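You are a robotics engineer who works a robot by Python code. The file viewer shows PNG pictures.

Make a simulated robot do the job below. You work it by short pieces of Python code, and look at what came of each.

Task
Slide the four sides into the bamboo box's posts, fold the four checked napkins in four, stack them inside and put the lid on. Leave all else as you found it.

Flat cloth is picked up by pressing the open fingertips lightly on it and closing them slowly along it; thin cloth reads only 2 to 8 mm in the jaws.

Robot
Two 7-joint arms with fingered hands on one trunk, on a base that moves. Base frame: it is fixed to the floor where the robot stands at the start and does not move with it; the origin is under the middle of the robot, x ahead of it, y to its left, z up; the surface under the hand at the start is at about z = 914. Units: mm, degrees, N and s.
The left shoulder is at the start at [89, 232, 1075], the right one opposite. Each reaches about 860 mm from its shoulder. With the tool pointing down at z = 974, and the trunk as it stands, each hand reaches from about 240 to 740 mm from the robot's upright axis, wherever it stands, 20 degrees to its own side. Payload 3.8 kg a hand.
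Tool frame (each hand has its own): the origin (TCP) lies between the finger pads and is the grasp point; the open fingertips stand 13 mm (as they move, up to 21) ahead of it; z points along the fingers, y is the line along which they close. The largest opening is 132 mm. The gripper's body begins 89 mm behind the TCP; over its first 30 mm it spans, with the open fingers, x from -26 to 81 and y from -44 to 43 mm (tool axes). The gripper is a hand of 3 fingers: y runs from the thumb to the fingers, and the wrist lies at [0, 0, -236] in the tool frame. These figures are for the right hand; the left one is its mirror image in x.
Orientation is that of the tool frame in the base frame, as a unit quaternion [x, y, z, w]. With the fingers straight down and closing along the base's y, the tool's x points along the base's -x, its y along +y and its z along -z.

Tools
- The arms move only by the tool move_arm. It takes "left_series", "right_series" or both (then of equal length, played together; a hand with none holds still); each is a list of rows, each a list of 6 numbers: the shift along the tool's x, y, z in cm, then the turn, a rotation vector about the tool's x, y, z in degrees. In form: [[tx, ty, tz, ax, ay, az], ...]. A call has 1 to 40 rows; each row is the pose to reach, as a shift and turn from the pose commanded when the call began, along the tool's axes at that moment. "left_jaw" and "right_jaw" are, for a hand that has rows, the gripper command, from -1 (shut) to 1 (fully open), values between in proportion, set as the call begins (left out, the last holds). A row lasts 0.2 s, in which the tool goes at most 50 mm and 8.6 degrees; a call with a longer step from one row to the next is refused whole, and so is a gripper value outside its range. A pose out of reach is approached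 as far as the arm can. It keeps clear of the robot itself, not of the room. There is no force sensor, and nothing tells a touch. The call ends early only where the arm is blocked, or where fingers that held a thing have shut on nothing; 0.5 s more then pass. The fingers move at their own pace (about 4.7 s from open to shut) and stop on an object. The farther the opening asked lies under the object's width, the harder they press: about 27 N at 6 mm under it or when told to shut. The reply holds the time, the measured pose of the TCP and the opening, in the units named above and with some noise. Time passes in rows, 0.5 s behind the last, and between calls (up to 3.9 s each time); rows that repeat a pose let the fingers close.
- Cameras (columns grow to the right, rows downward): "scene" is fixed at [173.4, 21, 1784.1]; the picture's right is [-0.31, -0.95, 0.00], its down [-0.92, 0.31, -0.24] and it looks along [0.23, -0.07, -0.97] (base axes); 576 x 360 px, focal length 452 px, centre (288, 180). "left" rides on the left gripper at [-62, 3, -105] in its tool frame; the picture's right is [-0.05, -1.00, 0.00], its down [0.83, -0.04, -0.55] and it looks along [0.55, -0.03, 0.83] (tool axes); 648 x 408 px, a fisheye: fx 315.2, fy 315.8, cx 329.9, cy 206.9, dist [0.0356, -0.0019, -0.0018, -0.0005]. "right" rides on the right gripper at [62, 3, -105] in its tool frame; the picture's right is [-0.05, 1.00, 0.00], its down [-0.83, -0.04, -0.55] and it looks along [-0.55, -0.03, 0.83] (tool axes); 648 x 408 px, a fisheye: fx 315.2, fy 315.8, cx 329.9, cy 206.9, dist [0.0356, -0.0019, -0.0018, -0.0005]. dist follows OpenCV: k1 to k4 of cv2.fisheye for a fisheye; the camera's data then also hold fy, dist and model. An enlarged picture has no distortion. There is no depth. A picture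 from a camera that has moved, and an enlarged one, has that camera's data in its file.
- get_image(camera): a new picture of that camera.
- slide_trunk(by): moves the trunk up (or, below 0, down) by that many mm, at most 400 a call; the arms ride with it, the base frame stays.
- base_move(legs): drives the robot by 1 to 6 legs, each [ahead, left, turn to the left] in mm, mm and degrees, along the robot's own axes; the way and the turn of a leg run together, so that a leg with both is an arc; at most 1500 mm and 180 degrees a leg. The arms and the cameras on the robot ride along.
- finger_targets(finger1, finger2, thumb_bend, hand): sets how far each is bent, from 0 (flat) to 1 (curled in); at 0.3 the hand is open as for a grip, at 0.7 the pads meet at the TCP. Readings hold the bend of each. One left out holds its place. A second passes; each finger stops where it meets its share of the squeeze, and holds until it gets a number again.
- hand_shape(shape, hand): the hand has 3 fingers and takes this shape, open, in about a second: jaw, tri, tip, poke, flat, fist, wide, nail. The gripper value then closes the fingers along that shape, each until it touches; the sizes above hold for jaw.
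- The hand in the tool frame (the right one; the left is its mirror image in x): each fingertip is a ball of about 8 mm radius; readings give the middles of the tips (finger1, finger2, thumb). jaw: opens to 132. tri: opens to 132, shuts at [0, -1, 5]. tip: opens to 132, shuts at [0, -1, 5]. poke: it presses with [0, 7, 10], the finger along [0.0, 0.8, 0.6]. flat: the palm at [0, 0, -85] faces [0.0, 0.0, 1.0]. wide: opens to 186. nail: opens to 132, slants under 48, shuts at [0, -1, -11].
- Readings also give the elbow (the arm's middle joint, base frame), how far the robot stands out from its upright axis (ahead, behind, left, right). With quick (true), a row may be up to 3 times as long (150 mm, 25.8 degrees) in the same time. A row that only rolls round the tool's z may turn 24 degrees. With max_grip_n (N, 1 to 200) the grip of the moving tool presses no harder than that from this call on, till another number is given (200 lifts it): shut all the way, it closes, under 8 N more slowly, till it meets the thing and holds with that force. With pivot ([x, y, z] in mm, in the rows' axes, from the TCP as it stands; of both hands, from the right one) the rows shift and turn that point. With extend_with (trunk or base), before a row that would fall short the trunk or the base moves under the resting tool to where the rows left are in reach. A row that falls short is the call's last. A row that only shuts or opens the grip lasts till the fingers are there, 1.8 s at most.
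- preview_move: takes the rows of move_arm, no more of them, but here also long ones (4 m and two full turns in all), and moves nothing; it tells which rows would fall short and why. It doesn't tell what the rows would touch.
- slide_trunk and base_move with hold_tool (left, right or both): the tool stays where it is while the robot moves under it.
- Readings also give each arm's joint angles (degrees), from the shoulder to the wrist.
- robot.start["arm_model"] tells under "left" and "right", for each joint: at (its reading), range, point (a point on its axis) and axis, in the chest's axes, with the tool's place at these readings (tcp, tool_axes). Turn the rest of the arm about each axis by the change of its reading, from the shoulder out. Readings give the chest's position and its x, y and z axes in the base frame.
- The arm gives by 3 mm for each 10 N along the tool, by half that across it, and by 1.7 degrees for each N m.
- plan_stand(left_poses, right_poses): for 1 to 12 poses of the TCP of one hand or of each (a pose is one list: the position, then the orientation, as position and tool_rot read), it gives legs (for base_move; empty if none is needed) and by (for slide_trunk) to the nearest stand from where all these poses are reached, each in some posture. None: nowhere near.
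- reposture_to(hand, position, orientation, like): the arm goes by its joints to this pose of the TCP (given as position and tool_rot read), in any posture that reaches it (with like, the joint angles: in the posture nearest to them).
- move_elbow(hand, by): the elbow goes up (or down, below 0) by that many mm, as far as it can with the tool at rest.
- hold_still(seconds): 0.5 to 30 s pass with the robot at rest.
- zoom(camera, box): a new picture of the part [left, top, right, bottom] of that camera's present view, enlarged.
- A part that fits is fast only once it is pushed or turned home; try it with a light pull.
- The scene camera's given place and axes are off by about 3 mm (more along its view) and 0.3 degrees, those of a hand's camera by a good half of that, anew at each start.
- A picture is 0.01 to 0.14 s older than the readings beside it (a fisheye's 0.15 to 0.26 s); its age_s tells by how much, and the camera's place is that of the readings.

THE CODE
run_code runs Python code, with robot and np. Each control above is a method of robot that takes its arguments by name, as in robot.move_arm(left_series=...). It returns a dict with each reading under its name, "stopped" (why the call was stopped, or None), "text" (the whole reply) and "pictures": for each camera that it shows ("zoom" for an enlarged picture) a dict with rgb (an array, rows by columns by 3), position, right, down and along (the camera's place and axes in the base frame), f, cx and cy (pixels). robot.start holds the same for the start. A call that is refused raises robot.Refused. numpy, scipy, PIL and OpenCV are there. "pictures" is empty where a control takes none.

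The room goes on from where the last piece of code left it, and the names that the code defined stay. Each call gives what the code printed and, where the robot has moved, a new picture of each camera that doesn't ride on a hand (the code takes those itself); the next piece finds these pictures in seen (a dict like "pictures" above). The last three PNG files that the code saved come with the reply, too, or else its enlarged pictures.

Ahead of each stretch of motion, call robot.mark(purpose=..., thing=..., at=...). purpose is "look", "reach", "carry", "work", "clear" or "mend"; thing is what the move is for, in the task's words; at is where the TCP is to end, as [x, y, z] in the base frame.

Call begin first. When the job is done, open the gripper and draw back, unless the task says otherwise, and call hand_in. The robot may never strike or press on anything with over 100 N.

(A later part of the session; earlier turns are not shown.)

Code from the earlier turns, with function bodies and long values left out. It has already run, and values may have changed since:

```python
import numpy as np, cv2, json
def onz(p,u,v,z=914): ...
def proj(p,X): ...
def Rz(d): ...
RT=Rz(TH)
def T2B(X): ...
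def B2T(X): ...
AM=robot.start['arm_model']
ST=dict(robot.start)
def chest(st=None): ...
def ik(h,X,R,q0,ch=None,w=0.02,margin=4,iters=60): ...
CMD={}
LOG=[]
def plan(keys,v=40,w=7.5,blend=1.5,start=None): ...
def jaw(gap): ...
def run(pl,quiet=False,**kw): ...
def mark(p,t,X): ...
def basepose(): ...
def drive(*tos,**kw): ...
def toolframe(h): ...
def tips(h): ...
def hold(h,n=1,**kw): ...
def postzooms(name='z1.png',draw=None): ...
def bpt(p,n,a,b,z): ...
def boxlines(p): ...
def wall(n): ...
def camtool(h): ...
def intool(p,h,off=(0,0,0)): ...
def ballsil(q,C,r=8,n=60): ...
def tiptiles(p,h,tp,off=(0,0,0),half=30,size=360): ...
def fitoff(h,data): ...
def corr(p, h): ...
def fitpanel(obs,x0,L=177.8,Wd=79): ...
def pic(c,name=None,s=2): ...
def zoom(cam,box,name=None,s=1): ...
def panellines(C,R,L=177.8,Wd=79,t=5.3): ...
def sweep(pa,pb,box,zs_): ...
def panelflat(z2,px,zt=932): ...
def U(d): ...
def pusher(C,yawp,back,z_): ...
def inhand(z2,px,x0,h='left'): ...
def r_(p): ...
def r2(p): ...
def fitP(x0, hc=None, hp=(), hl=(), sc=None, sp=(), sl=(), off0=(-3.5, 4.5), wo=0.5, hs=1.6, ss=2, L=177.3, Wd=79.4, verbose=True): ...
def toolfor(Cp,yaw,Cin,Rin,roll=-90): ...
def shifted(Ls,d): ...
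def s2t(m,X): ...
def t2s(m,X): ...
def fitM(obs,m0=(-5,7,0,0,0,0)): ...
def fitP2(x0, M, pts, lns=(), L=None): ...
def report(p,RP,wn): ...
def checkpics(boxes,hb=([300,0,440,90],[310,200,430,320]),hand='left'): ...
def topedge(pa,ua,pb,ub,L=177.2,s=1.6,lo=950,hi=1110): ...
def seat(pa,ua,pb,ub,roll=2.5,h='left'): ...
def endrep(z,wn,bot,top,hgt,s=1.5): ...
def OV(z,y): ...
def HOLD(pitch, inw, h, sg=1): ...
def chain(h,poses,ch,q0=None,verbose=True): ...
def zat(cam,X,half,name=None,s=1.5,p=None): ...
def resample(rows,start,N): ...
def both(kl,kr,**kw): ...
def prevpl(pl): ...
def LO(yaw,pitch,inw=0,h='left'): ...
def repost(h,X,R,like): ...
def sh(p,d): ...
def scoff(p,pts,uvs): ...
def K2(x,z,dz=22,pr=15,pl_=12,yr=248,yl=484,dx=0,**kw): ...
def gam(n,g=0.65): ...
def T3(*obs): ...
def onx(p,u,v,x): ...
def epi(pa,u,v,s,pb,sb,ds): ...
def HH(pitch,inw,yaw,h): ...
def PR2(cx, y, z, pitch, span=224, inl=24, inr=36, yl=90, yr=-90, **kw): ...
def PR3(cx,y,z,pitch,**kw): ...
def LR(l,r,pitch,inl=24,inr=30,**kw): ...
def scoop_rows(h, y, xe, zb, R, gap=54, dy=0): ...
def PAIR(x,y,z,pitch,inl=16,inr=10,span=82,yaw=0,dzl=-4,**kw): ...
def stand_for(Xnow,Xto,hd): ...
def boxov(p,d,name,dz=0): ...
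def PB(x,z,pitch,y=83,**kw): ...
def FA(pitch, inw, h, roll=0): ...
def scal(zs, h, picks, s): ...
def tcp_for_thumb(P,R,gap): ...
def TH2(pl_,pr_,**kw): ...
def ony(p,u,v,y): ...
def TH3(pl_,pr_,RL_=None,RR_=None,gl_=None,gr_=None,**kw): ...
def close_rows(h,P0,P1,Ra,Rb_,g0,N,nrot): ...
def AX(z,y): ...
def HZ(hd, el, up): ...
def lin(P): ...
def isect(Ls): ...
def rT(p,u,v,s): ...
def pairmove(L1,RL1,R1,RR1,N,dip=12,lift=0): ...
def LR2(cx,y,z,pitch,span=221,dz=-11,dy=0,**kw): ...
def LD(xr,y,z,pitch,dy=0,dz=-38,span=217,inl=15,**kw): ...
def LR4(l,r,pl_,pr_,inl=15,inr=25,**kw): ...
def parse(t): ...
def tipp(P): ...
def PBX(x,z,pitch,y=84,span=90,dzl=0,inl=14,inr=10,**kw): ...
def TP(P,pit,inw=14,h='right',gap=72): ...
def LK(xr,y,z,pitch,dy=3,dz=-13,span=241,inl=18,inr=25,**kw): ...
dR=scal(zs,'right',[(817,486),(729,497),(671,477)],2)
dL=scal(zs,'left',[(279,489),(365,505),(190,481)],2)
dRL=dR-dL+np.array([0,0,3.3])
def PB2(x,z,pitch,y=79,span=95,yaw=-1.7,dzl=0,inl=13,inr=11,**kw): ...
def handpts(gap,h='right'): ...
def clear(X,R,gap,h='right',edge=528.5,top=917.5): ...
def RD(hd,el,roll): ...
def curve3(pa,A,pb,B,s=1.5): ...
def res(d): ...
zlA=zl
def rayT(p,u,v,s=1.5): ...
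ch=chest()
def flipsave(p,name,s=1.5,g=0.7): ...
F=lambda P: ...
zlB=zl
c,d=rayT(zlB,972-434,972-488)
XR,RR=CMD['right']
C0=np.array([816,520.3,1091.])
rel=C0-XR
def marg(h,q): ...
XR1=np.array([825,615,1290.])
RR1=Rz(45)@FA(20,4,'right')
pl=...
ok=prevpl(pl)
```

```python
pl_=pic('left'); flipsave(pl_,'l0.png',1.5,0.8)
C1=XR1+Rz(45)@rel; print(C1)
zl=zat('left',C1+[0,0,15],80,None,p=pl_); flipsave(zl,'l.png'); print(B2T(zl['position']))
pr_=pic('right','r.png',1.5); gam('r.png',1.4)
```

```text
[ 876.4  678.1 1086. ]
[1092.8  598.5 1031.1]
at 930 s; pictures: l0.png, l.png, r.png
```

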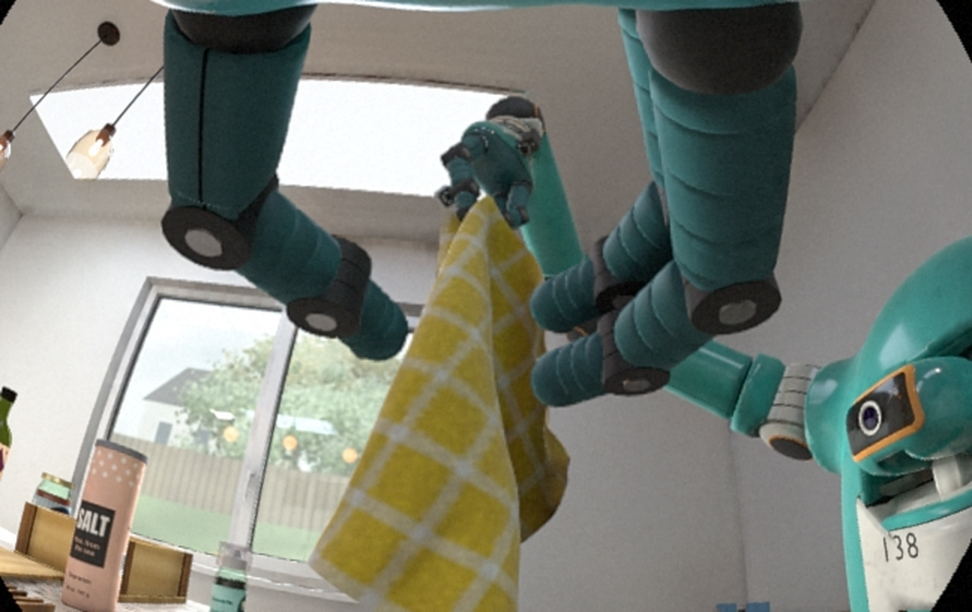

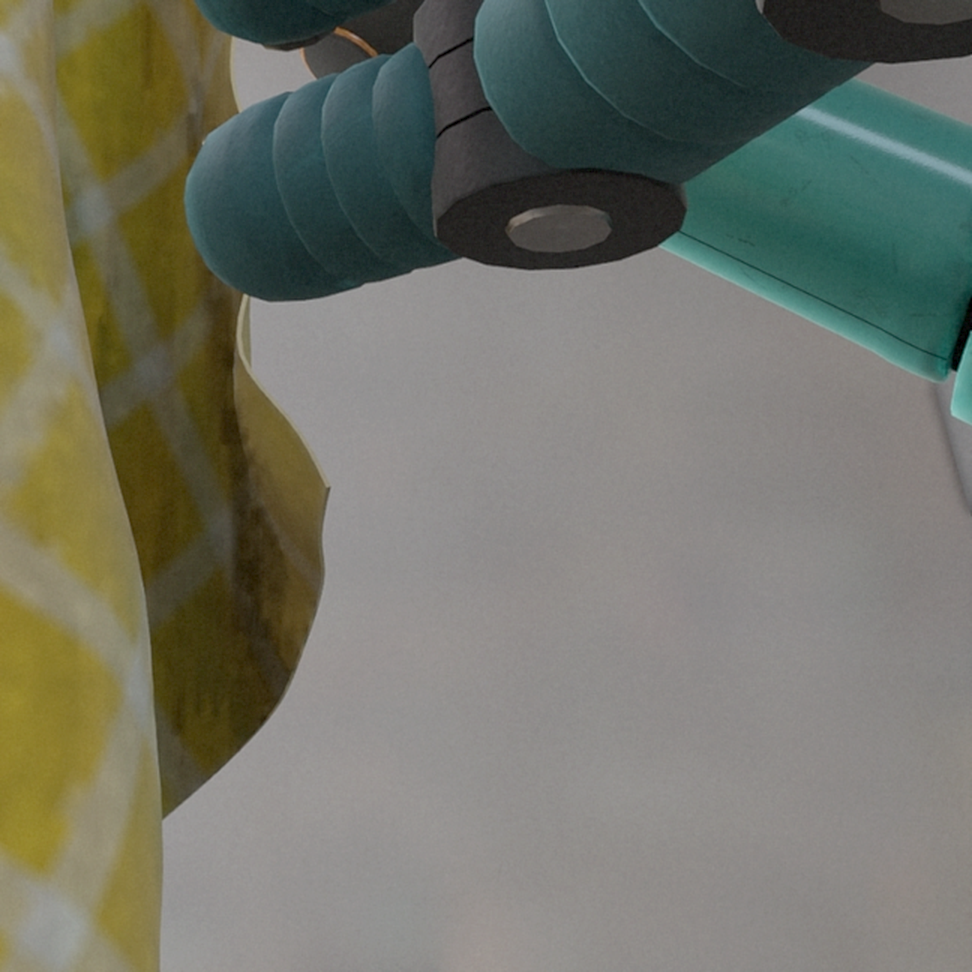

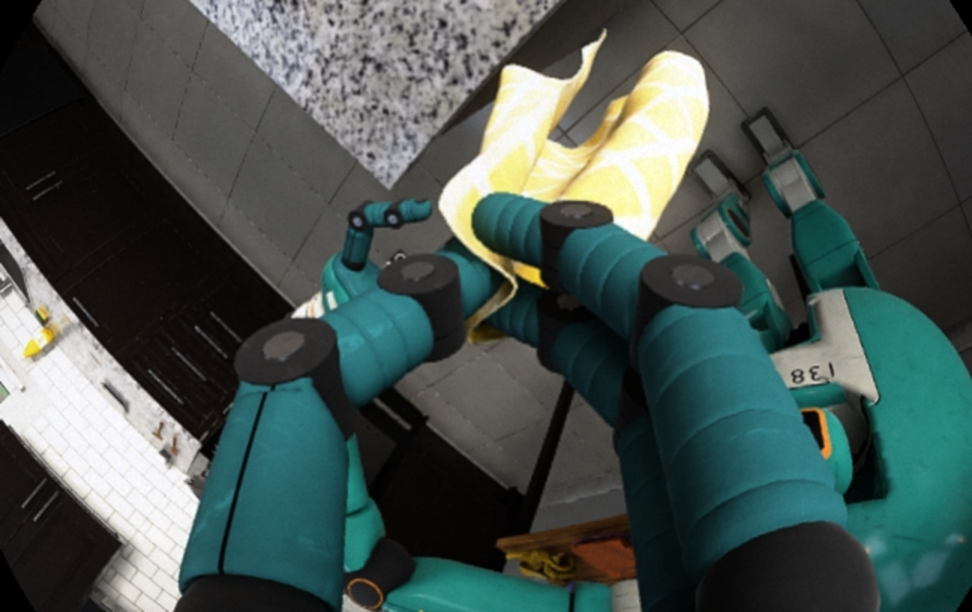

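```python
pl_=pic('left'); zlC=zat('left',C1+[0,-15,15],60,None,p=pl_); flipsave(zlC,'l.png')
c,d=rayT(zl,972-329,972-487); print([(c+d*t).round(1) for t in (220,235,250)]); print([972-(proj(zlC,T2B(c+d*t))*1.5).round() for t in (235,)])
```

```text
[array([ 889.1,  659.9, 1087.1]), array([ 875.2,  664.1, 1090.9]), array([ 861.3,  668.3, 1094.7])]
[array([461., 548.])]
at 930 s; pictures: l.png
```

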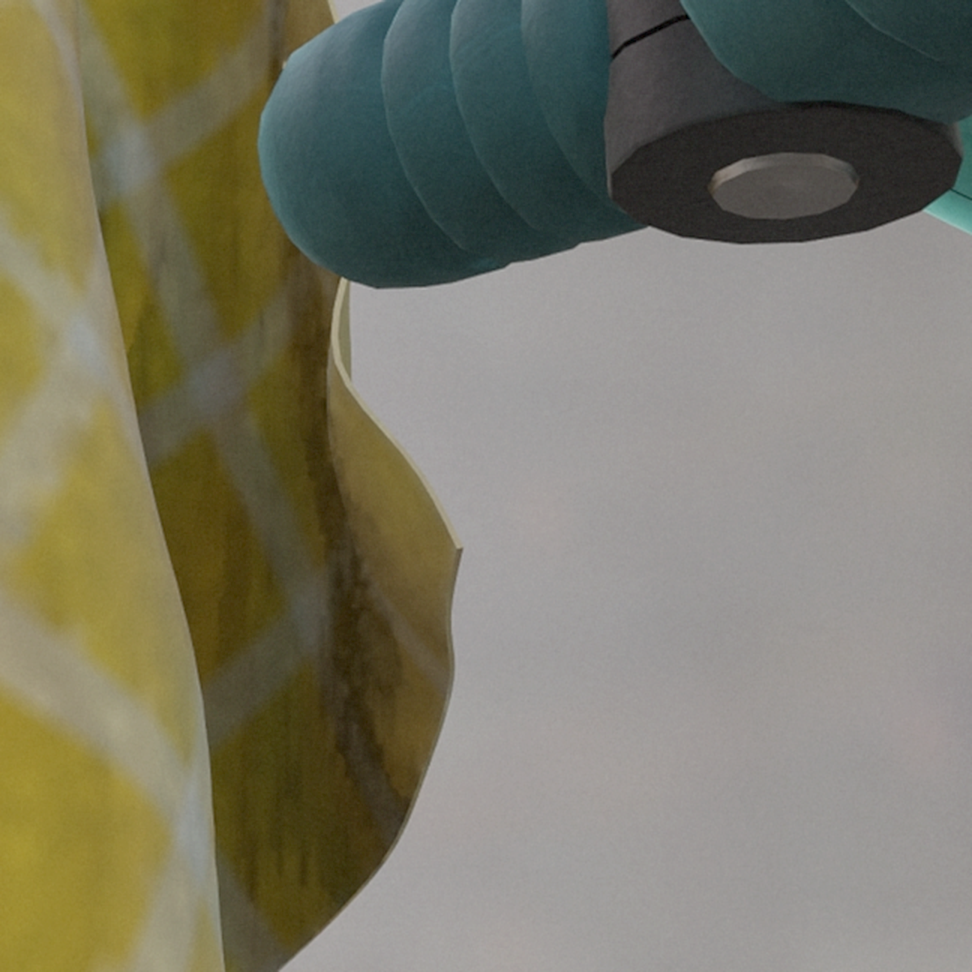

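```python
XL=np.array([938,668,1102.]); RL=HZ(178,0,1)
pl=plan([dict(left=(XL,RL))],v=18,w=5)
mark('reach','yellow checked napkin',XL)
r=run(pl,left_jaw=jaw(30))
```

```text
left T [ 937.1  668.  1102.1] err [-0.9  0.   0.1] aerr 0.3 gap 29.6 q [  97   68 -108  103   35   52  -41] elb [1343.  852. 1255.]
at 932 s; pictures: scene
```

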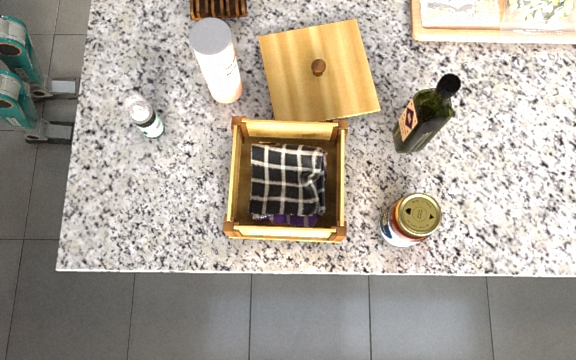

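```python
pl_=pic('left'); zlD=zat('left',(872,665,1105),75,None,p=pl_); flipsave(zlD,'l.png')
```

```text
at 932 s; pictures: l.png
```

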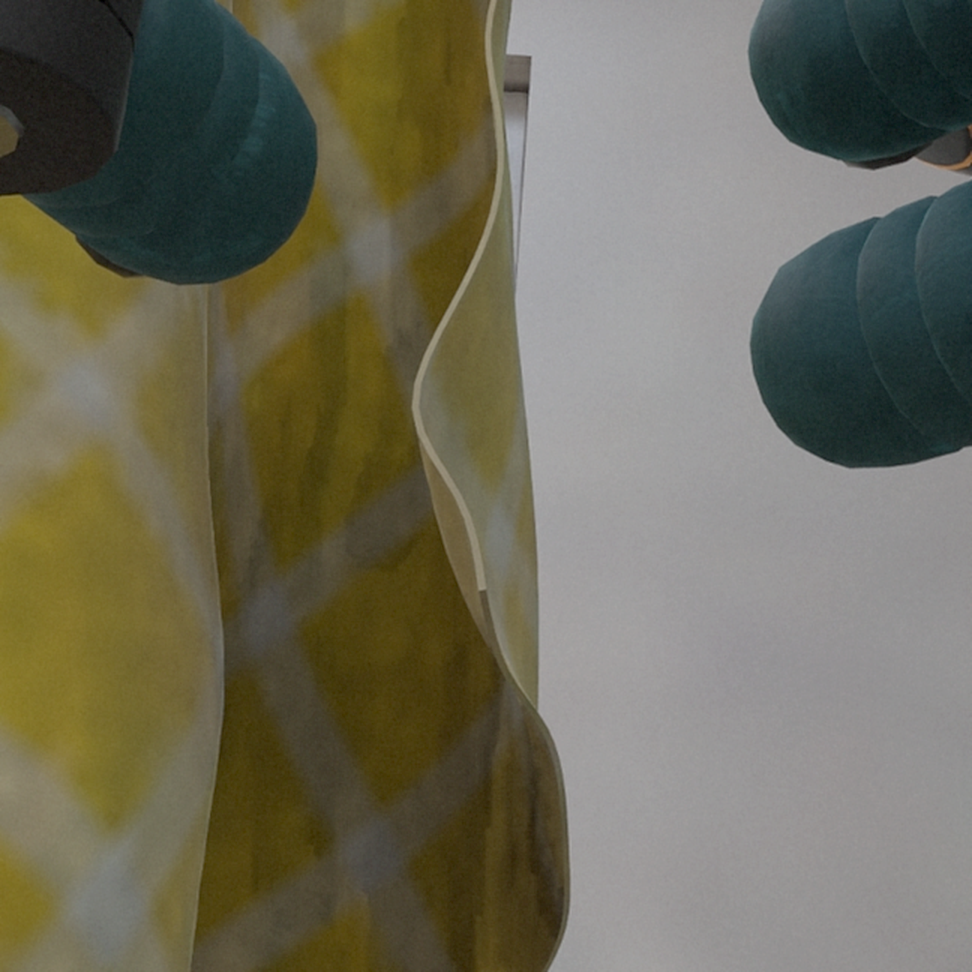

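```python
print('corner',T3((zlC,972-460,972-548,1.5),(zlD,972-482,972-590,1.5)))
UH=curve3(zlD,F([(476,545),(458,495),(432,455),(417,410),(425,360)]),zlC,F([(460,548),(432,490),(400,445),(365,405),(340,370),(335,330),(343,282)]))
LH=curve3(zlD,F([(492,635),(508,675),(540,715),(558,760)]),zlC,F([(460,548),(453,590),(451,630),(453,675),(440,730),(418,795),(385,865),(330,925)]))
print('cross',T3((zlC,972-215,972-385,1.5),(zlD,972-252,972-620,1.5)))
```

```text
corner (array([ 872.5,  664.8, 1091.6]), array([0.1, 0.1]))
(496, 427) [532. 466.] [ 869.7  663.8 1096.6] [0. 0.]
(514, 477) [565. 518.] [ 866.3  661.6 1102.6] [0. 0.]
(540, 517) [599. 557.] [ 865.   658.6 1107.1] [0. 0.]
(555, 562) [633. 606.] [ 860.   656.3 1113.8] [0. 0.]
(547, 612) [635. 657.] [ 858.9  656.5 1120. ] [0. 0.]
(480, 337) [519. 382.] [ 865.6  665.9 1089.4] [0. 0.]
(464, 297) [521. 348.] [ 858.4  667.7 1087.7] [0. 0.]
(432, 257) [520. 314.] [ 846.1  671.1 1087.1] [0. 0.]
(414, 212) [524. 274.] [ 835.4  673.5 1085.2] [0. 0.]
cross (array([ 868.9,  641.7, 1097.9]), array([9.2, 9.2]))
at 932 s; pictures: none, as the robot has not moved
```

```python
zC=zat('left',(865,645,1105),95,None,p=pl_); flipsave(zC,'l.png'); zlE=zC
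for nm,(u,v) in dict(a=(85,335),b=(190,810),c=(215,385),d=(135,160),e=(320,615)).items():
    c,d=rayT(zlC,972-u,972-v); print(nm,[((c+d*t).round().tolist(),(972-proj(zlE,T2B(c+d*t))*1.5).round().tolist()) for t in (215,235,255,275,295,315)])
```

```text
a [([892.0, 624.0, 1103.0], [323.0, 354.0]), ([873.0, 626.0, 1110.0], [380.0, 366.0]), ([855.0, 629.0, 1117.0], [427.0, 376.0]), ([836.0, 631.0, 1124.0], [465.0, 385.0]), ([817.0, 633.0, 1130.0], [498.0, 391.0]), ([798.0, 636.0, 1137.0], [525.0, 397.0])]
b [([884.0, 636.0, 1064.0], [370.0, 733.0]), ([864.0, 639.0, 1067.0], [432.0, 738.0]), ([845.0, 642.0, 1070.0], [482.0, 741.0]), ([825.0, 646.0, 1073.0], [523.0, 744.0]), ([806.0, 649.0, 1076.0], [558.0, 746.0]), ([786.0, 653.0, 1079.0], [587.0, 748.0])]
c [([892.0, 636.0, 1099.0], [421.0, 391.0]), ([874.0, 640.0, 1106.0], [478.0, 402.0]), ([855.0, 643.0, 1112.0], [523.0, 412.0]), ([837.0, 647.0, 1118.0], [561.0, 419.0]), ([818.0, 650.0, 1125.0], [592.0, 426.0]), ([799.0, 654.0, 1131.0], [619.0, 432.0])]
d [([899.0, 627.0, 1119.0], [368.0, 215.0]), ([881.0, 630.0, 1127.0], [423.0, 230.0]), ([862.0, 633.0, 1135.0], [468.0, 242.0]), ([844.0, 635.0, 1143.0], [505.0, 252.0]), ([826.0, 638.0, 1151.0], [537.0, 260.0]), ([808.0, 641.0, 1159.0], [563.0, 268.0])]
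e [([889.0, 646.0, 1080.0], [489.0, 573.0]), ([870.0, 651.0, 1085.0], [546.0, 581.0]), ([851.0, 655.0, 1089.0], [593.0, 587.0]), ([832.0, 660.0, 1094.0], [631.0, 592.0]), ([813.0, 664.0, 1098.0], [663.0, 597.0]), ([794.0, 669.0, 1103.0], [690.0, 601.0])]
at 932 s; pictures: l.png
```

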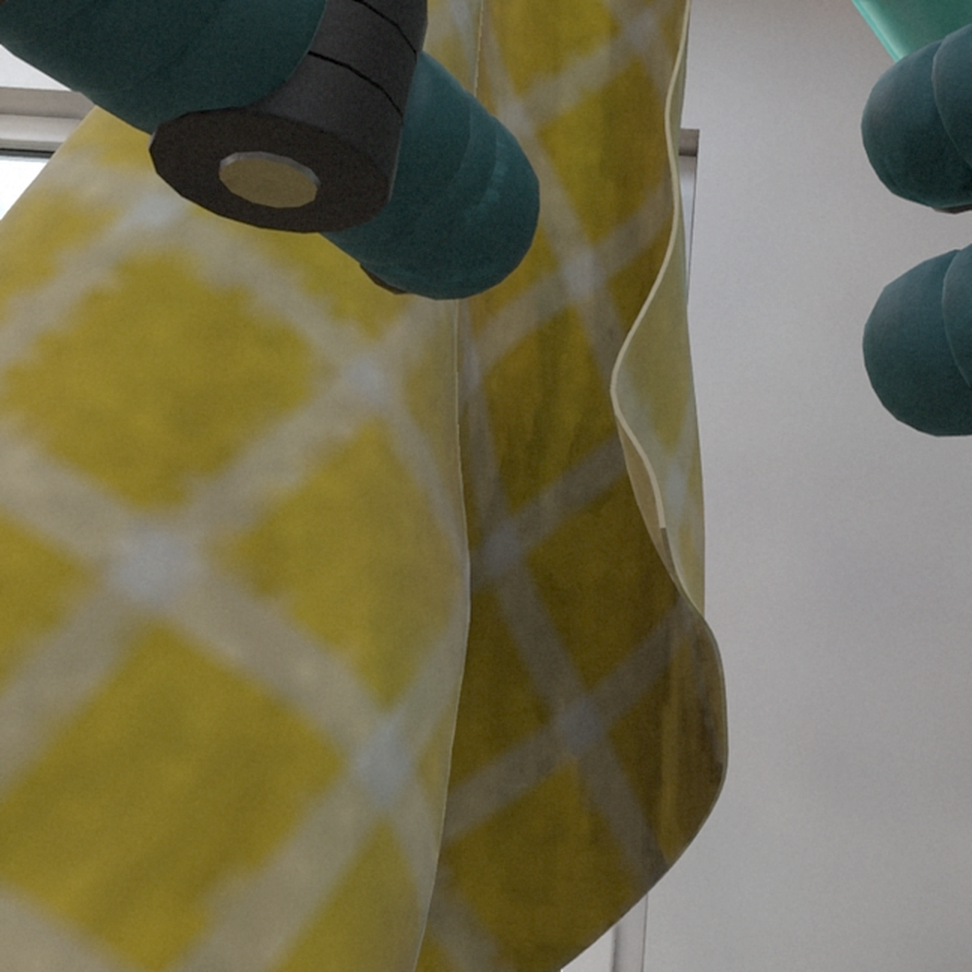

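```python
RL=HZ(207,-6,1)
for ro in (14,-14):
    Rt=RL@Rz(ro); print(ro,Rt[:,0].round(2))
    if Rt[1,0]<-0.15: RLg=Rt
XG=np.array([855,666.6,1102.8])
ch=chest(); chain('left',[CMD['left'],((897,669,1103),RLg),(XG,RLg)],ch)
pl=plan([dict(left=((897,668.5,1103),RLg),v=14,w=5),dict(left=(XG,RLg),v=9)],blend=1.2)
ok=prevpl(pl)
if ok:
    mark('reach','yellow checked napkin',XG)
    r=run(pl,left_jaw=jaw(17))
```

```text
14 [-0.2  0.2  1. ]
-14 [ 0.  -0.3  1. ]
   left [ 938.  668. 1102.] [  97.   68. -108.  103.   35.   52.  -41.] 0.0
   left [ 897.  669. 1103.] [  88.   73.  -92.  132.  124.   19. -114.] 0.3
   left [ 855.  667. 1103.] [  95.   65.  -98.  130.  135.   26. -121.] 0.3
13 rows: every row is in reach
left T [ 854.5  666.5 1102.8] err [-0.5 -0.1  0. ] aerr 0.1 gap 16.8 q [  95   65  -98  130  134   25 -121] elb [1331.  838. 1248.]
at 935 s; pictures: scene
```

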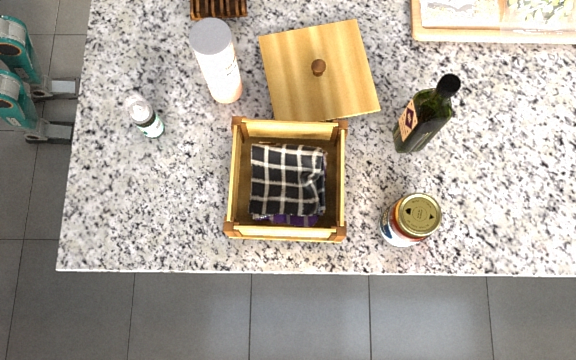

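```python
pl_=pic('left'); zlF=zat('left',(856,665,1100),90,None,p=pl_); flipsave(zlF,'l.png'); print(tips('left'))
for P in [(872.5,664.8,1091.6),(866.3,661.6,1102.6),(860,656.3,1113.8),(858.4,667.7,1087.7)]: print(P,972-(proj(zlF,T2B(P))*1.5).round())
```

```text
[array([ 841.9,  681.1, 1094.5]), array([ 843.4,  675.4, 1117.4]), array([ 859.1,  649.7, 1098.5])]
(872.5, 664.8, 1091.6) [337. 466.]
(866.3, 661.6, 1102.6) [401. 377.]
(860, 656.3, 1113.8) [435. 302.]
(858.4, 667.7, 1087.7) [456. 608.]
at 935 s; pictures: l.png
```

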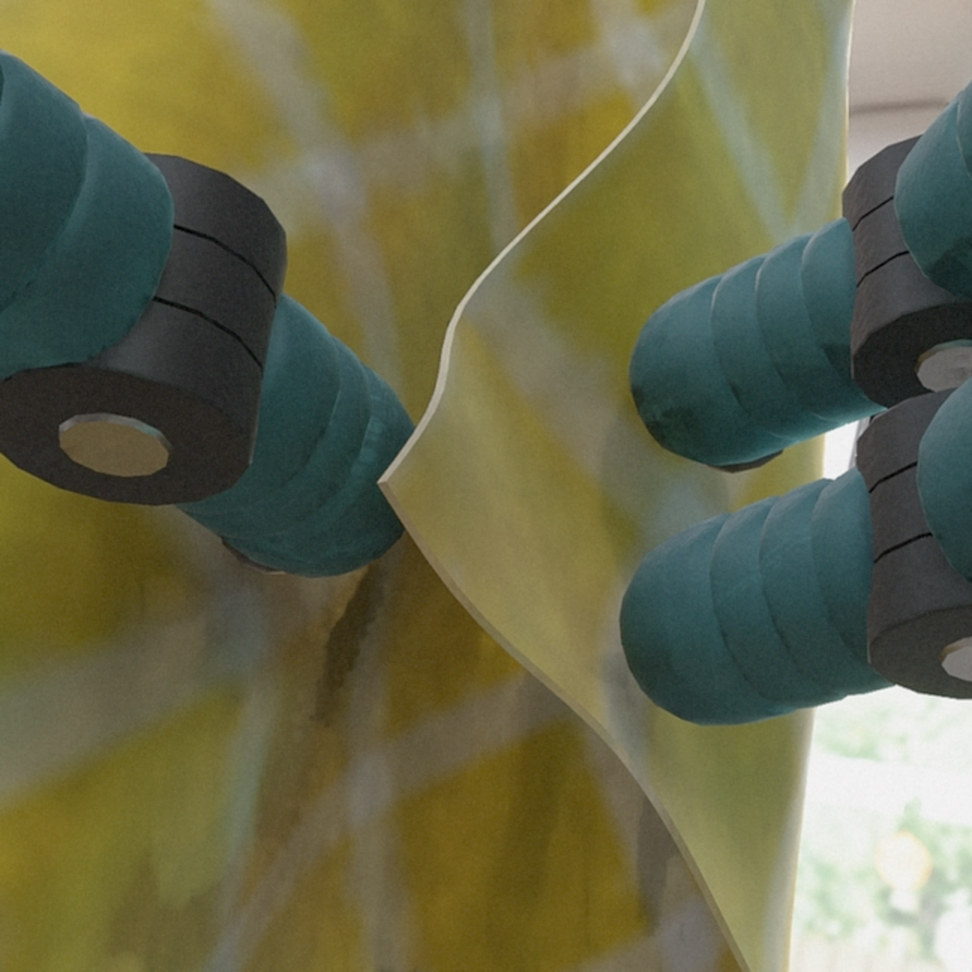

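```python
X2=XG+np.array([-4.5,0.3,2.5])
mark('work','yellow checked napkin',X2)
r=run(dict(left=[(X2,RLg)]*7),left_jaw=-1,max_grip_n=15)
```

```text
left T [ 849.7  666.7 1105.3] err [-0.8 -0.2  0. ] aerr 0.1 gap 0.0 q [  96   64  -98  130  136   26 -121] elb [1325.  835. 1251.]
at 937 s; pictures: scene
```

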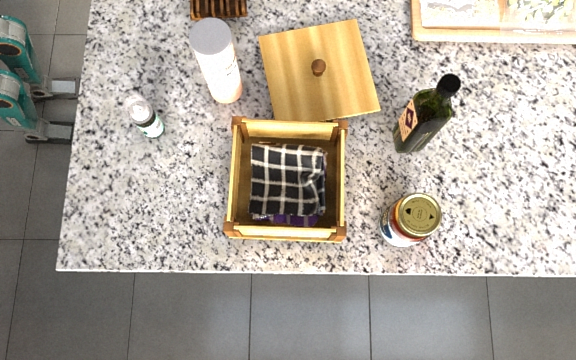

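```python
pl_=pic('left'); zlF=zat('left',X2+[2,0,-2],90,None,p=pl_); flipsave(zlF,'l.png'); print(ST['left_fingertips']); flipsave(pl_,'l0.png',1.5,0.8)
```

```text
[[-12.3, 3.7, 5.8], [12.1, 4.8, 5.6], [-0.9, -5.9, 5.2]]
at 938 s; pictures: l.png, l0.png
```

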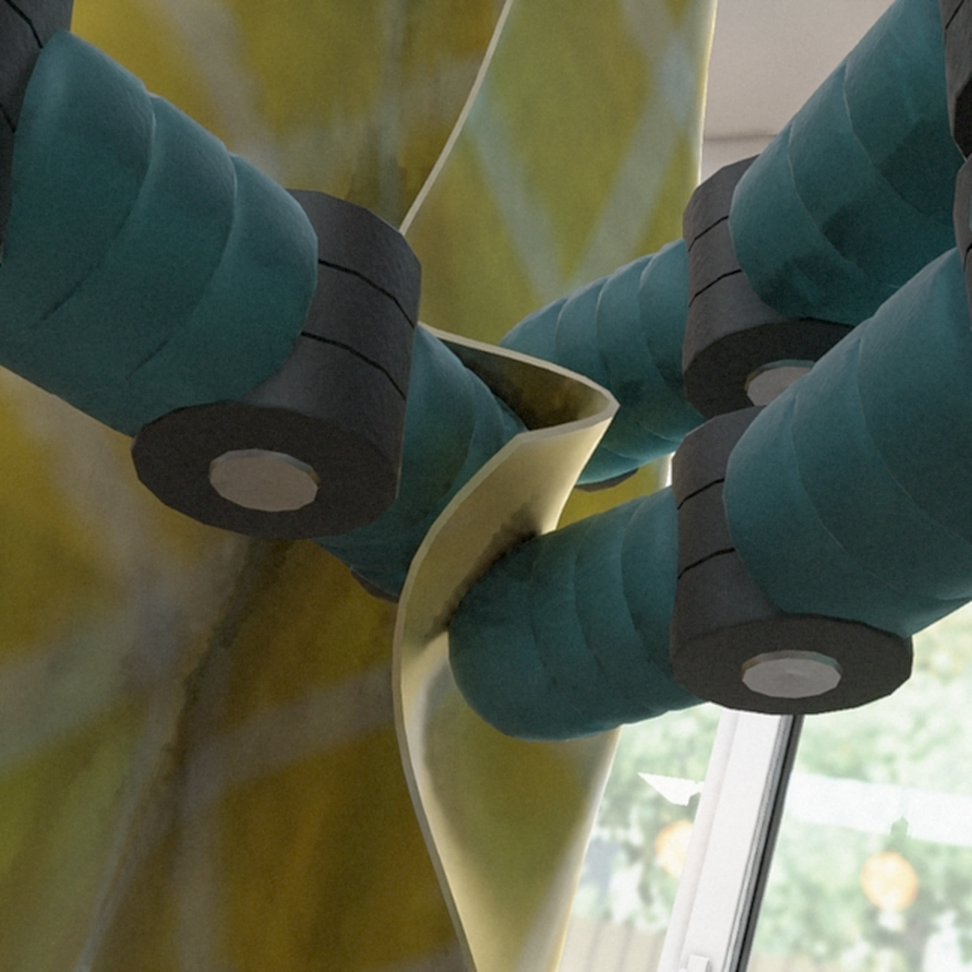

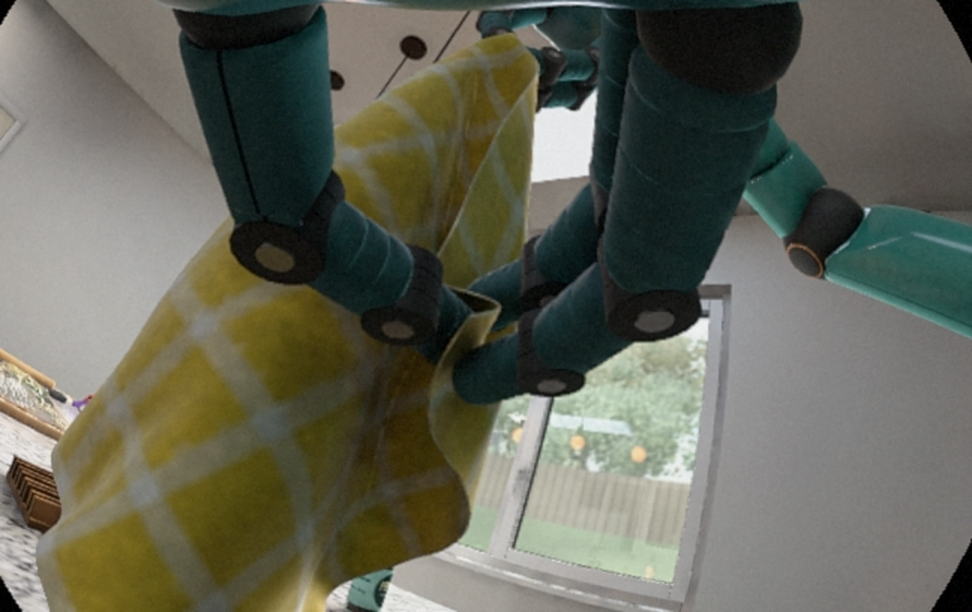

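```python
bx,by,bh=basepose(); print(bx,by,bh)
def rel2T(l,a,z): return np.array([bx,by,0])+Rz(bh+90)@np.array([l,-a,0])+[0,0,z]
span=228
R1=rel2T(-108,465,1200); L1=rel2T(-108+span,465,1197)
Rb=Rz(bh+90)
def simj(h,rows):
    q=np.array(ST[h+'_joint angles'],float); out=[]; ch=chest()
    for X,R in rows:
        q,e=ik(h,T2B(X),RT@R,q,ch,margin=5); out.append(np.r_[q,e])
    return np.array(out)
pl=pairmove(L1,Rb@FA(28,16,'left'),R1,Rb@FA(28,12,'right'),24,dip=4,lift=10)
np.set_printoptions(linewidth=160,suppress=True)
print(simj('left',pl['left']).round()); print(simj('right',pl['right'])[::4].round())
prevpl(pl)
```

```text
879.6853477381356 1089.765689942033 -87.55000000000001
[[  98.   65.  -99.  130.  137.   25. -122.    0.]
 [ 100.   66. -101.  131.  138.   23. -123.    0.]
 [ 102.   68. -102.  131.  139.   20. -124.    0.]
 [ 105.   69. -104.  131.  140.   18. -125.    0.]
 [ 109.   71. -106.  131.  141.   15. -127.    0.]
 [ 113.   72. -109.  130.  143.   11. -128.    0.]
 [ 118.   73. -112.  130.  144.    8. -129.    0.]
 [ 123.   74. -116.  129.  145.    5. -130.    0.]
 [ 128.   74. -119.  129.  145.    2. -131.    0.]
 [ 133.   74. -123.  128.  145.   -2. -131.    0.]
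 [ 138.   74. -127.  127.  145.   -5. -131.    0.]
 [ 142.   73. -130.  125.  144.   -9. -131.    0.]
 [ 146.   73. -132.  124.  143.  -12. -131.    0.]
 [ 149.   72. -134.  123.  142.  -16. -131.    0.]
 [ 152.   71. -136.  122.  141.  -19. -131.    0.]
 [ 154.   70. -137.  120.  139.  -22. -131.    0.]
 [ 156.   69. -138.  119.  138.  -25. -132.    0.]
 [ 158.   68. -138.  118.  137.  -28. -132.    0.]
 [ 159.   67. -139.  117.  136.  -30. -132.    0.]
 [ 160.   66. -139.  116.  135.  -32. -133.    0.]
 [ 161.   65. -140.  115.  135.  -34. -133.    0.]
 [ 162.   64. -140.  114.  134.  -36. -134.    0.]
 [ 163.   63. -140.  113.  133.  -37. -134.    0.]
 [ 163.   62. -140.  113.  133.  -38. -134.    0.]]
[[ 127.   57.  -77.   81.  121.  -90. -165.    0.]
 [ 127.   59.  -77.   83.  120.  -88. -160.    0.]
 [ 128.   63.  -78.   88.  118.  -85. -152.    0.]
 [ 127.   66.  -80.   95.  115.  -81. -141.    0.]
 [ 127.   69.  -82.  103.  110.  -76. -130.    0.]
 [ 126.   70.  -85.  109.  105.  -72. -118.    0.]]
24 rows: every row is in reach
at 943 s; pictures: scene
```

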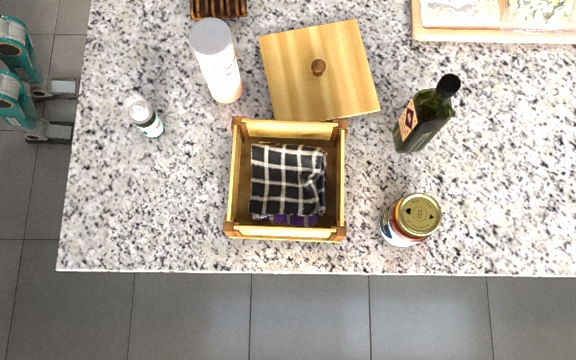

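```python
mark('work','yellow checked napkin',R1)
r=run(pl)
```

```text
left T [1018.3  630.6 1197.9] err [-1.2  0.3  0.9] aerr 0.3 gap 0.0 q [ 149   71 -118  113  116  -50 -123] elb [1299.  939. 1435.]
right T [ 792.7  622.5 1201. ] err [1.  1.9 1. ] aerr 0.3 gap 0.0 q [ 125   70  -85  112  102  -71 -111] elb [ 466.  849. 1376.]
at 948 s; pictures: scene
```

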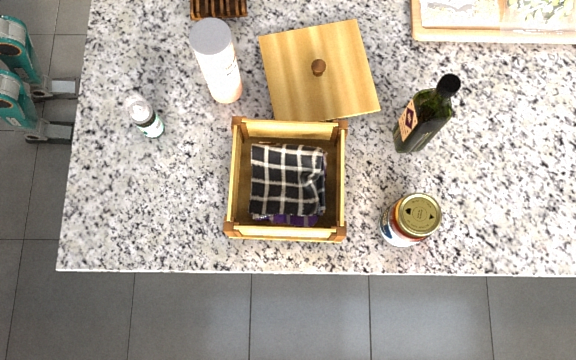

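```python
pl_=pic('left','l.png',1.5); pr_=pic('right','r.png',1.5)
```

```text
at 949 s; pictures: l.png, r.png
```

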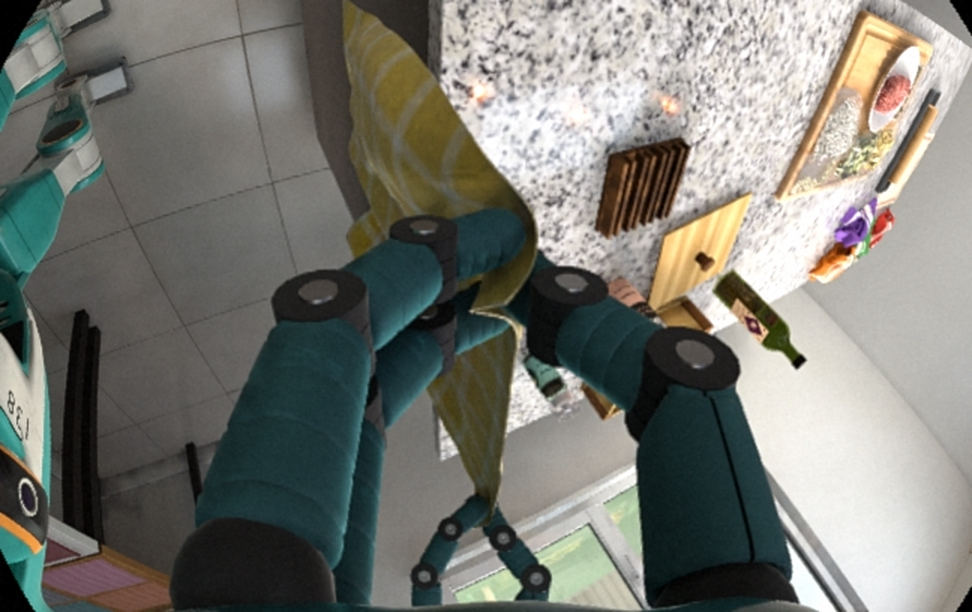

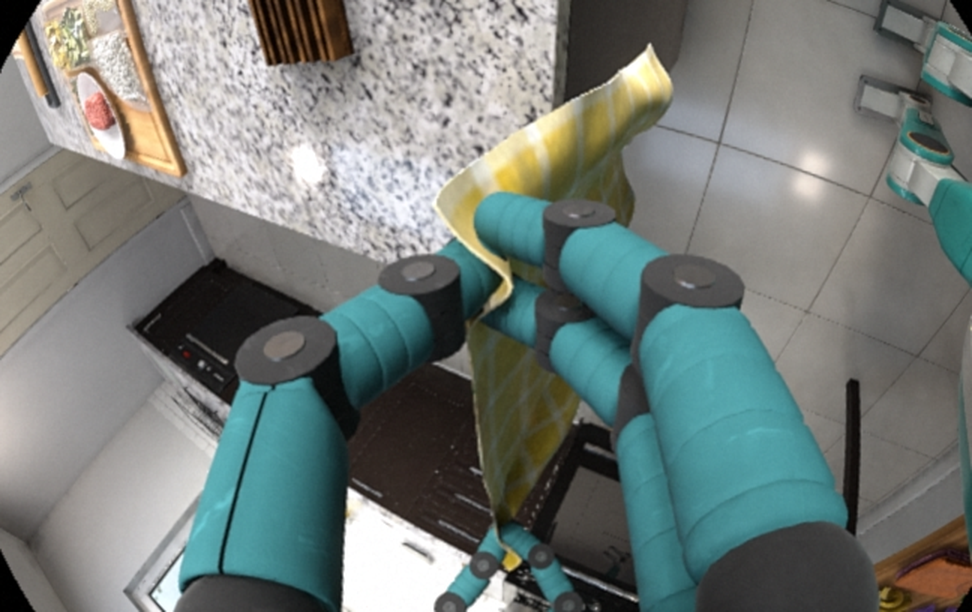

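```python
zl=zoom('left',[250,120,430,360],'l.png',1.5); gam('l.png',0.75); zr=zoom('right',[240,100,420,400],'r.png',1.5); print(zl['rgb'].shape,zr['rgb'].shape)
print(dRL,dL,dR)
```

```text
(648, 648, 3) (648, 648, 3)
[ 3.6 -2.4  3.3] [-3.1  7.8  0. ] [0.5 5.4 0. ]
at 949 s; pictures: l.png, r.png
```

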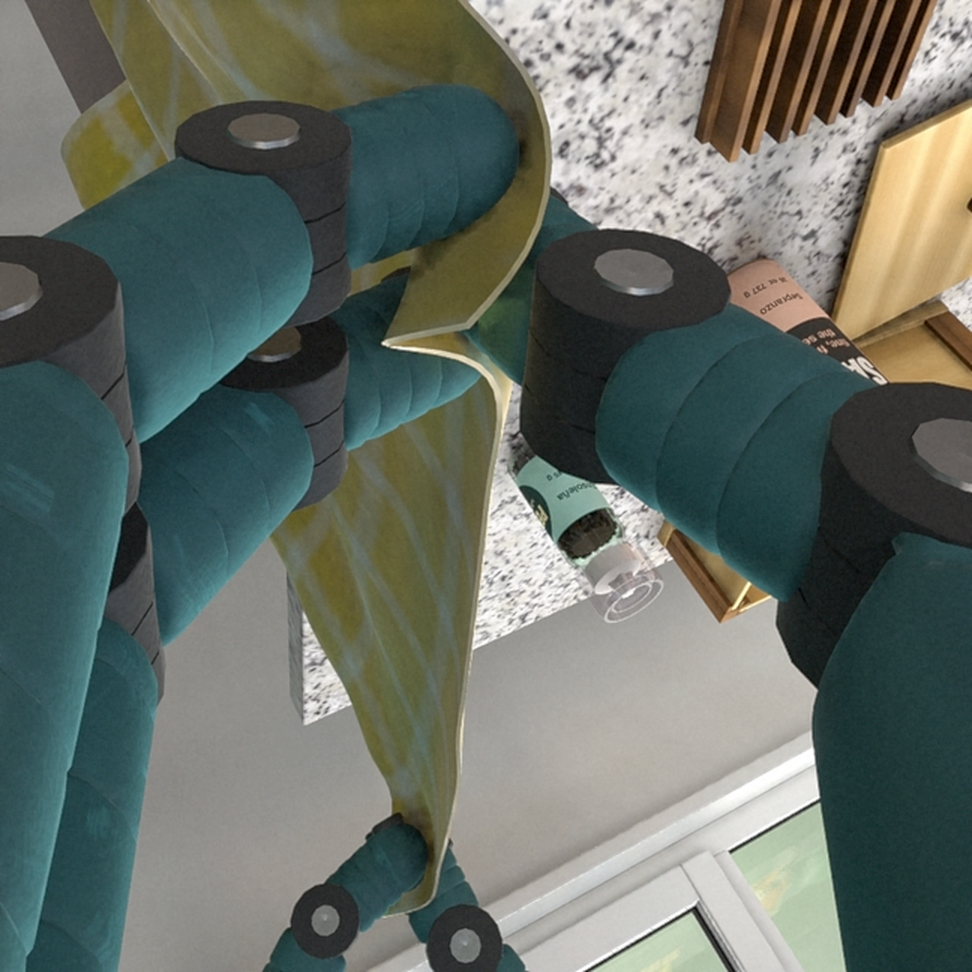

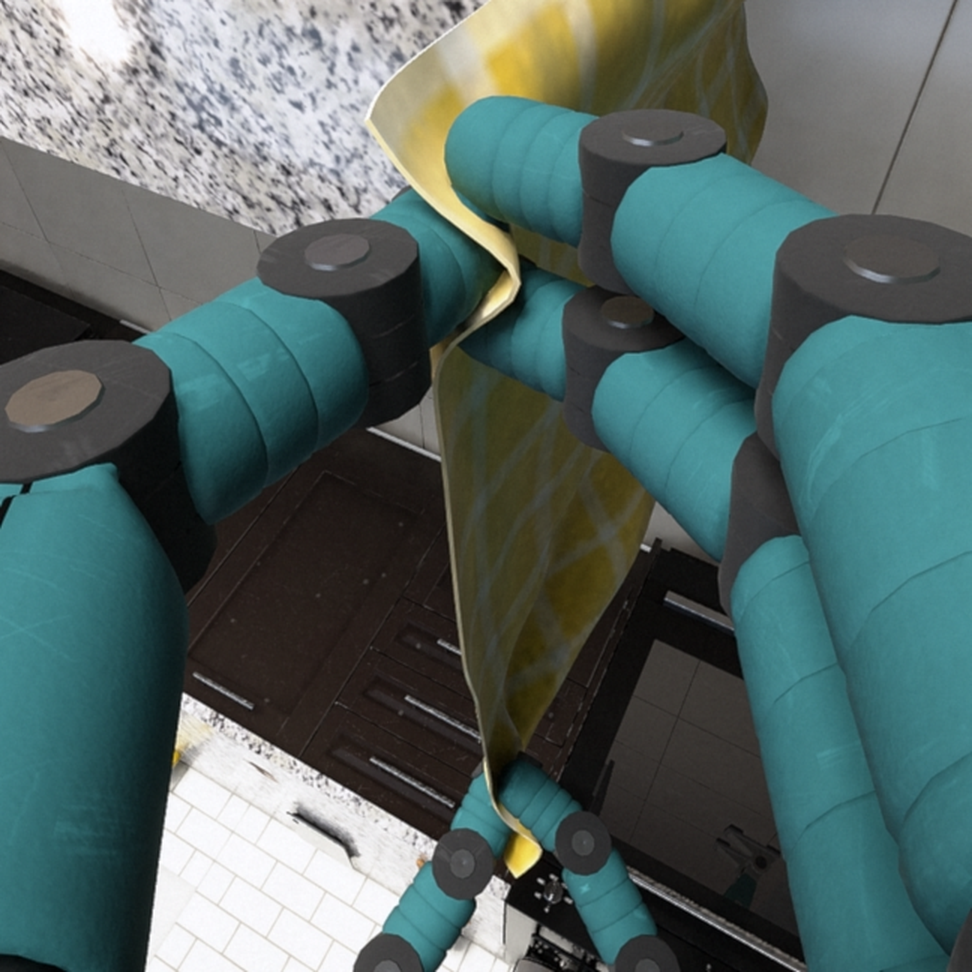

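```python
mark('carry','yellow checked napkin',(178,570,1200))
drive((286,1032,-90))
print([x for x in LOG[-1].split('\n') if 'cut' in x])
```

```text
stopped None base [ 285.9 1031.8  -89.4] chest [607.9, 900.8, 1182.3] out [500.0, 280.0, 490.0, 490.0]
left T [ 406.3  566.3 1197.5] err [0. 0. 0.] aerr 0.0 gap 0.0 q [ 149   71 -118  113  116  -50 -122] elb [ 698.  864. 1435.]
right T [ 180.7  565.3 1201. ] err [0. 0. 0.] aerr 0.0 gap 0.0 q [ 125   70  -85  112  102  -71 -111] elb [-137.  804. 1376.]
[]
at 954 s; pictures: scene
```

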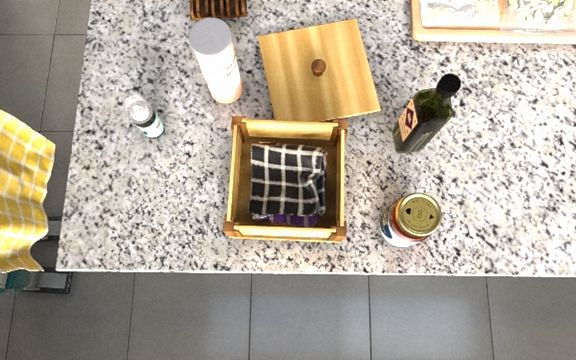

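```python
ps=pic('scene'); pl_=pic('left','l.png',1.5); pr_=pic('right','r.png',1.5)
zs=zoom('scene',[0,130,200,330],'s.png',1.6)
```

```text
at 955 s; pictures: l.png, r.png, s.png
```

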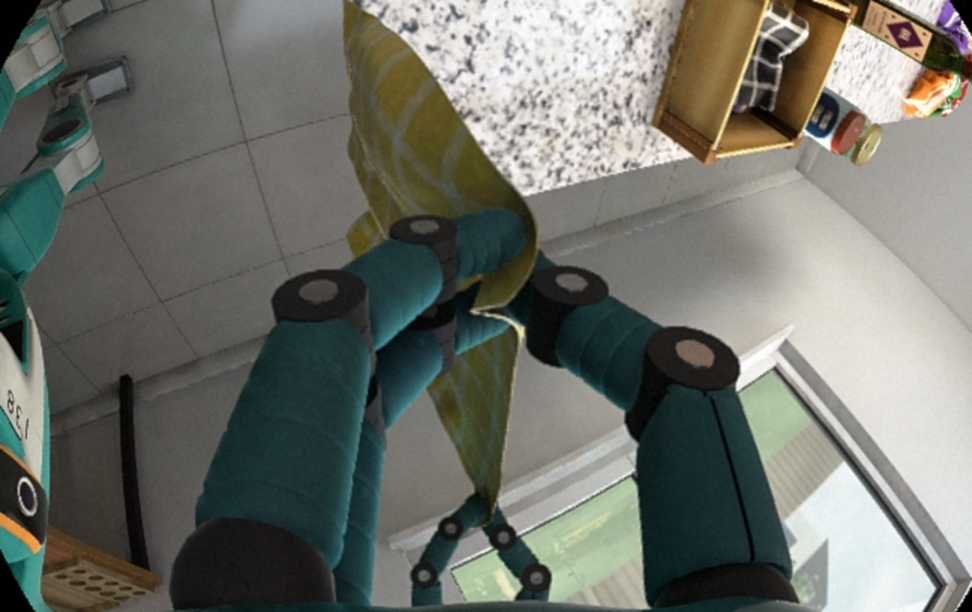

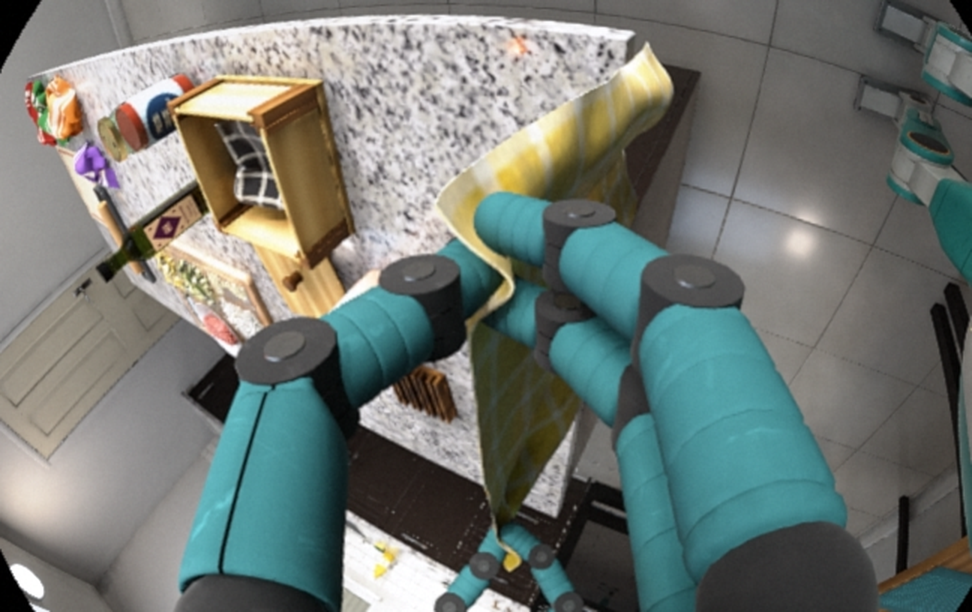

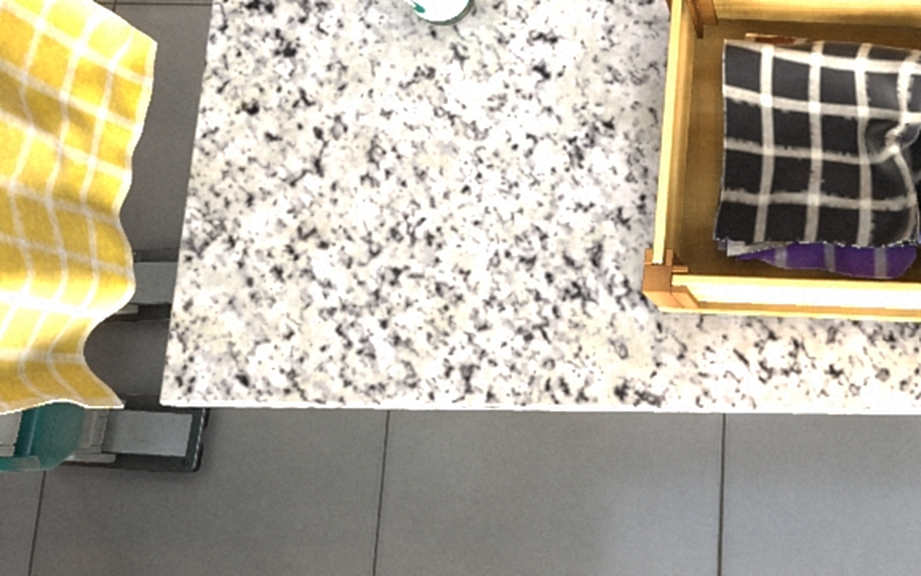

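```python
d_=np.array([-2,15,0.])
zss=sh(zs,d_)
print('right corner',T3((zss,122,408,1.6),(pr_,649,44,1.5)))
print('left corner',T3((zss,157,44,1.6),(pl_,346,0,1.5)))
for z in (940,950):
    print(z,[B2T(onz(zss,u/1.6,v/1.6,z)).round()[:2].tolist() for u,v in [(122,408),(85,355),(134,285),(120,215),(140,130),(157,44)]])
print('counter corner R',B2T(onz(pr_,630/1.5,33/1.5,917.5)), B2T(onz(zss,162/1.6,403/1.6,914)))
```

```text
right corner (array([186.3, 546.8, 929.5]), array([0.9, 0.9]))
left corner (array([426.4, 547.7, 945.1]), array([0.4, 0.4]))
940 [[185.0, 541.0], [218.0, 569.0], [263.0, 544.0], [310.0, 559.0], [367.0, 554.0], [428.0, 551.0]]
950 [[185.0, 536.0], [217.0, 564.0], [262.0, 539.0], [308.0, 554.0], [365.0, 549.0], [425.0, 545.0]]
counter corner R [184.1 529.9 917.5] [189.5 528.9 914. ]
at 955 s; pictures: none, as the robot has not moved
```

```python
def LF(l,r,pl_,pr_,inl=15,inr=12,**kw): return dict(left=(np.array(l,float),FA(pl_,inl,'left')),right=(np.array(r,float),FA(pr_,inr,'right')),**kw)
def LK2(xr,y,z,pitch,dy=3,dz=-10,span=227,inl=16,inr=12,**kw): return LF((xr+span,y+dy,z+dz),(xr,y,z),pitch,pitch,inl=inl,inr=inr,**kw)
keys=[LK2(178,576,1180,27),LK2(177,576,1152,27),LK2(177,488,1117,28),LK2(176,415,1082,29),LK2(175,324,1050,30,inl=14)]
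pl=plan(keys,v=18,w=5)
print(simj('left',pl['left'])[::4].round()); print(simj('right',pl['right'])[::4].round())
ok=prevpl(pl)
if ok:
    mark('work','yellow checked napkin',(175,324,1050))
    r=run(pl)
```

```text
[[ 149.   71. -119.  114.  116.  -50. -122.    0.]
 [ 144.   68. -122.  118.  109.  -42. -117.    0.]
 [ 135.   62. -121.  105.  110.  -39. -124.    0.]
 [ 126.   55. -118.   91.  113.  -37. -133.    0.]
 [ 117.   47. -114.   72.  117.  -40. -144.    0.]]
[[ 125.   70.  -85.  113.  102.  -70. -111.    0.]
 [ 120.   70.  -88.  116.   96.  -66. -108.    0.]
 [ 115.   64.  -90.  104.   93.  -62. -115.    0.]
 [ 110.   57.  -91.   90.   93.  -58. -123.    0.]
 [ 106.   48.  -90.   72.   95.  -55. -135.    0.]]
20 rows: every row is in reach
left T [ 401.3  327.6 1039.8] err [-0.7  0.6 -0.2] aerr 0.5 gap 0.0 q [ 112   41 -110   58  120  -43 -152] elb [ 590.  705. 1294.]
right T [ 177.3  324.3 1049. ] err [ 2.3  0.3 -1. ] aerr 0.2 gap 0.0 q [ 103   41  -88   57   98  -56 -144] elb [ -27.  695. 1259.]
at 960 s; pictures: scene
```

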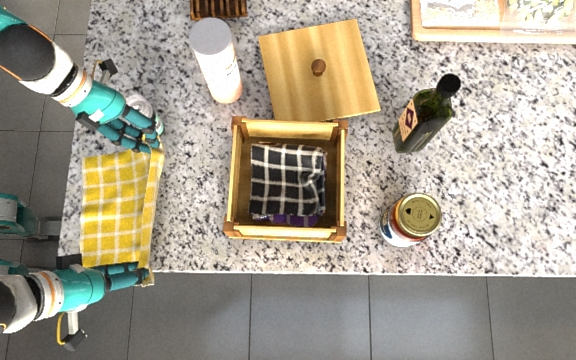

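```python
ps=pic('scene'); pl_=pic('left','l.png',1.5); pr_=pic('right','r.png',1.5)
zs=zoom('scene',[0,110,220,320],'s.png',1.6)
```

```text
at 960 s; pictures: l.png, r.png, s.png
```

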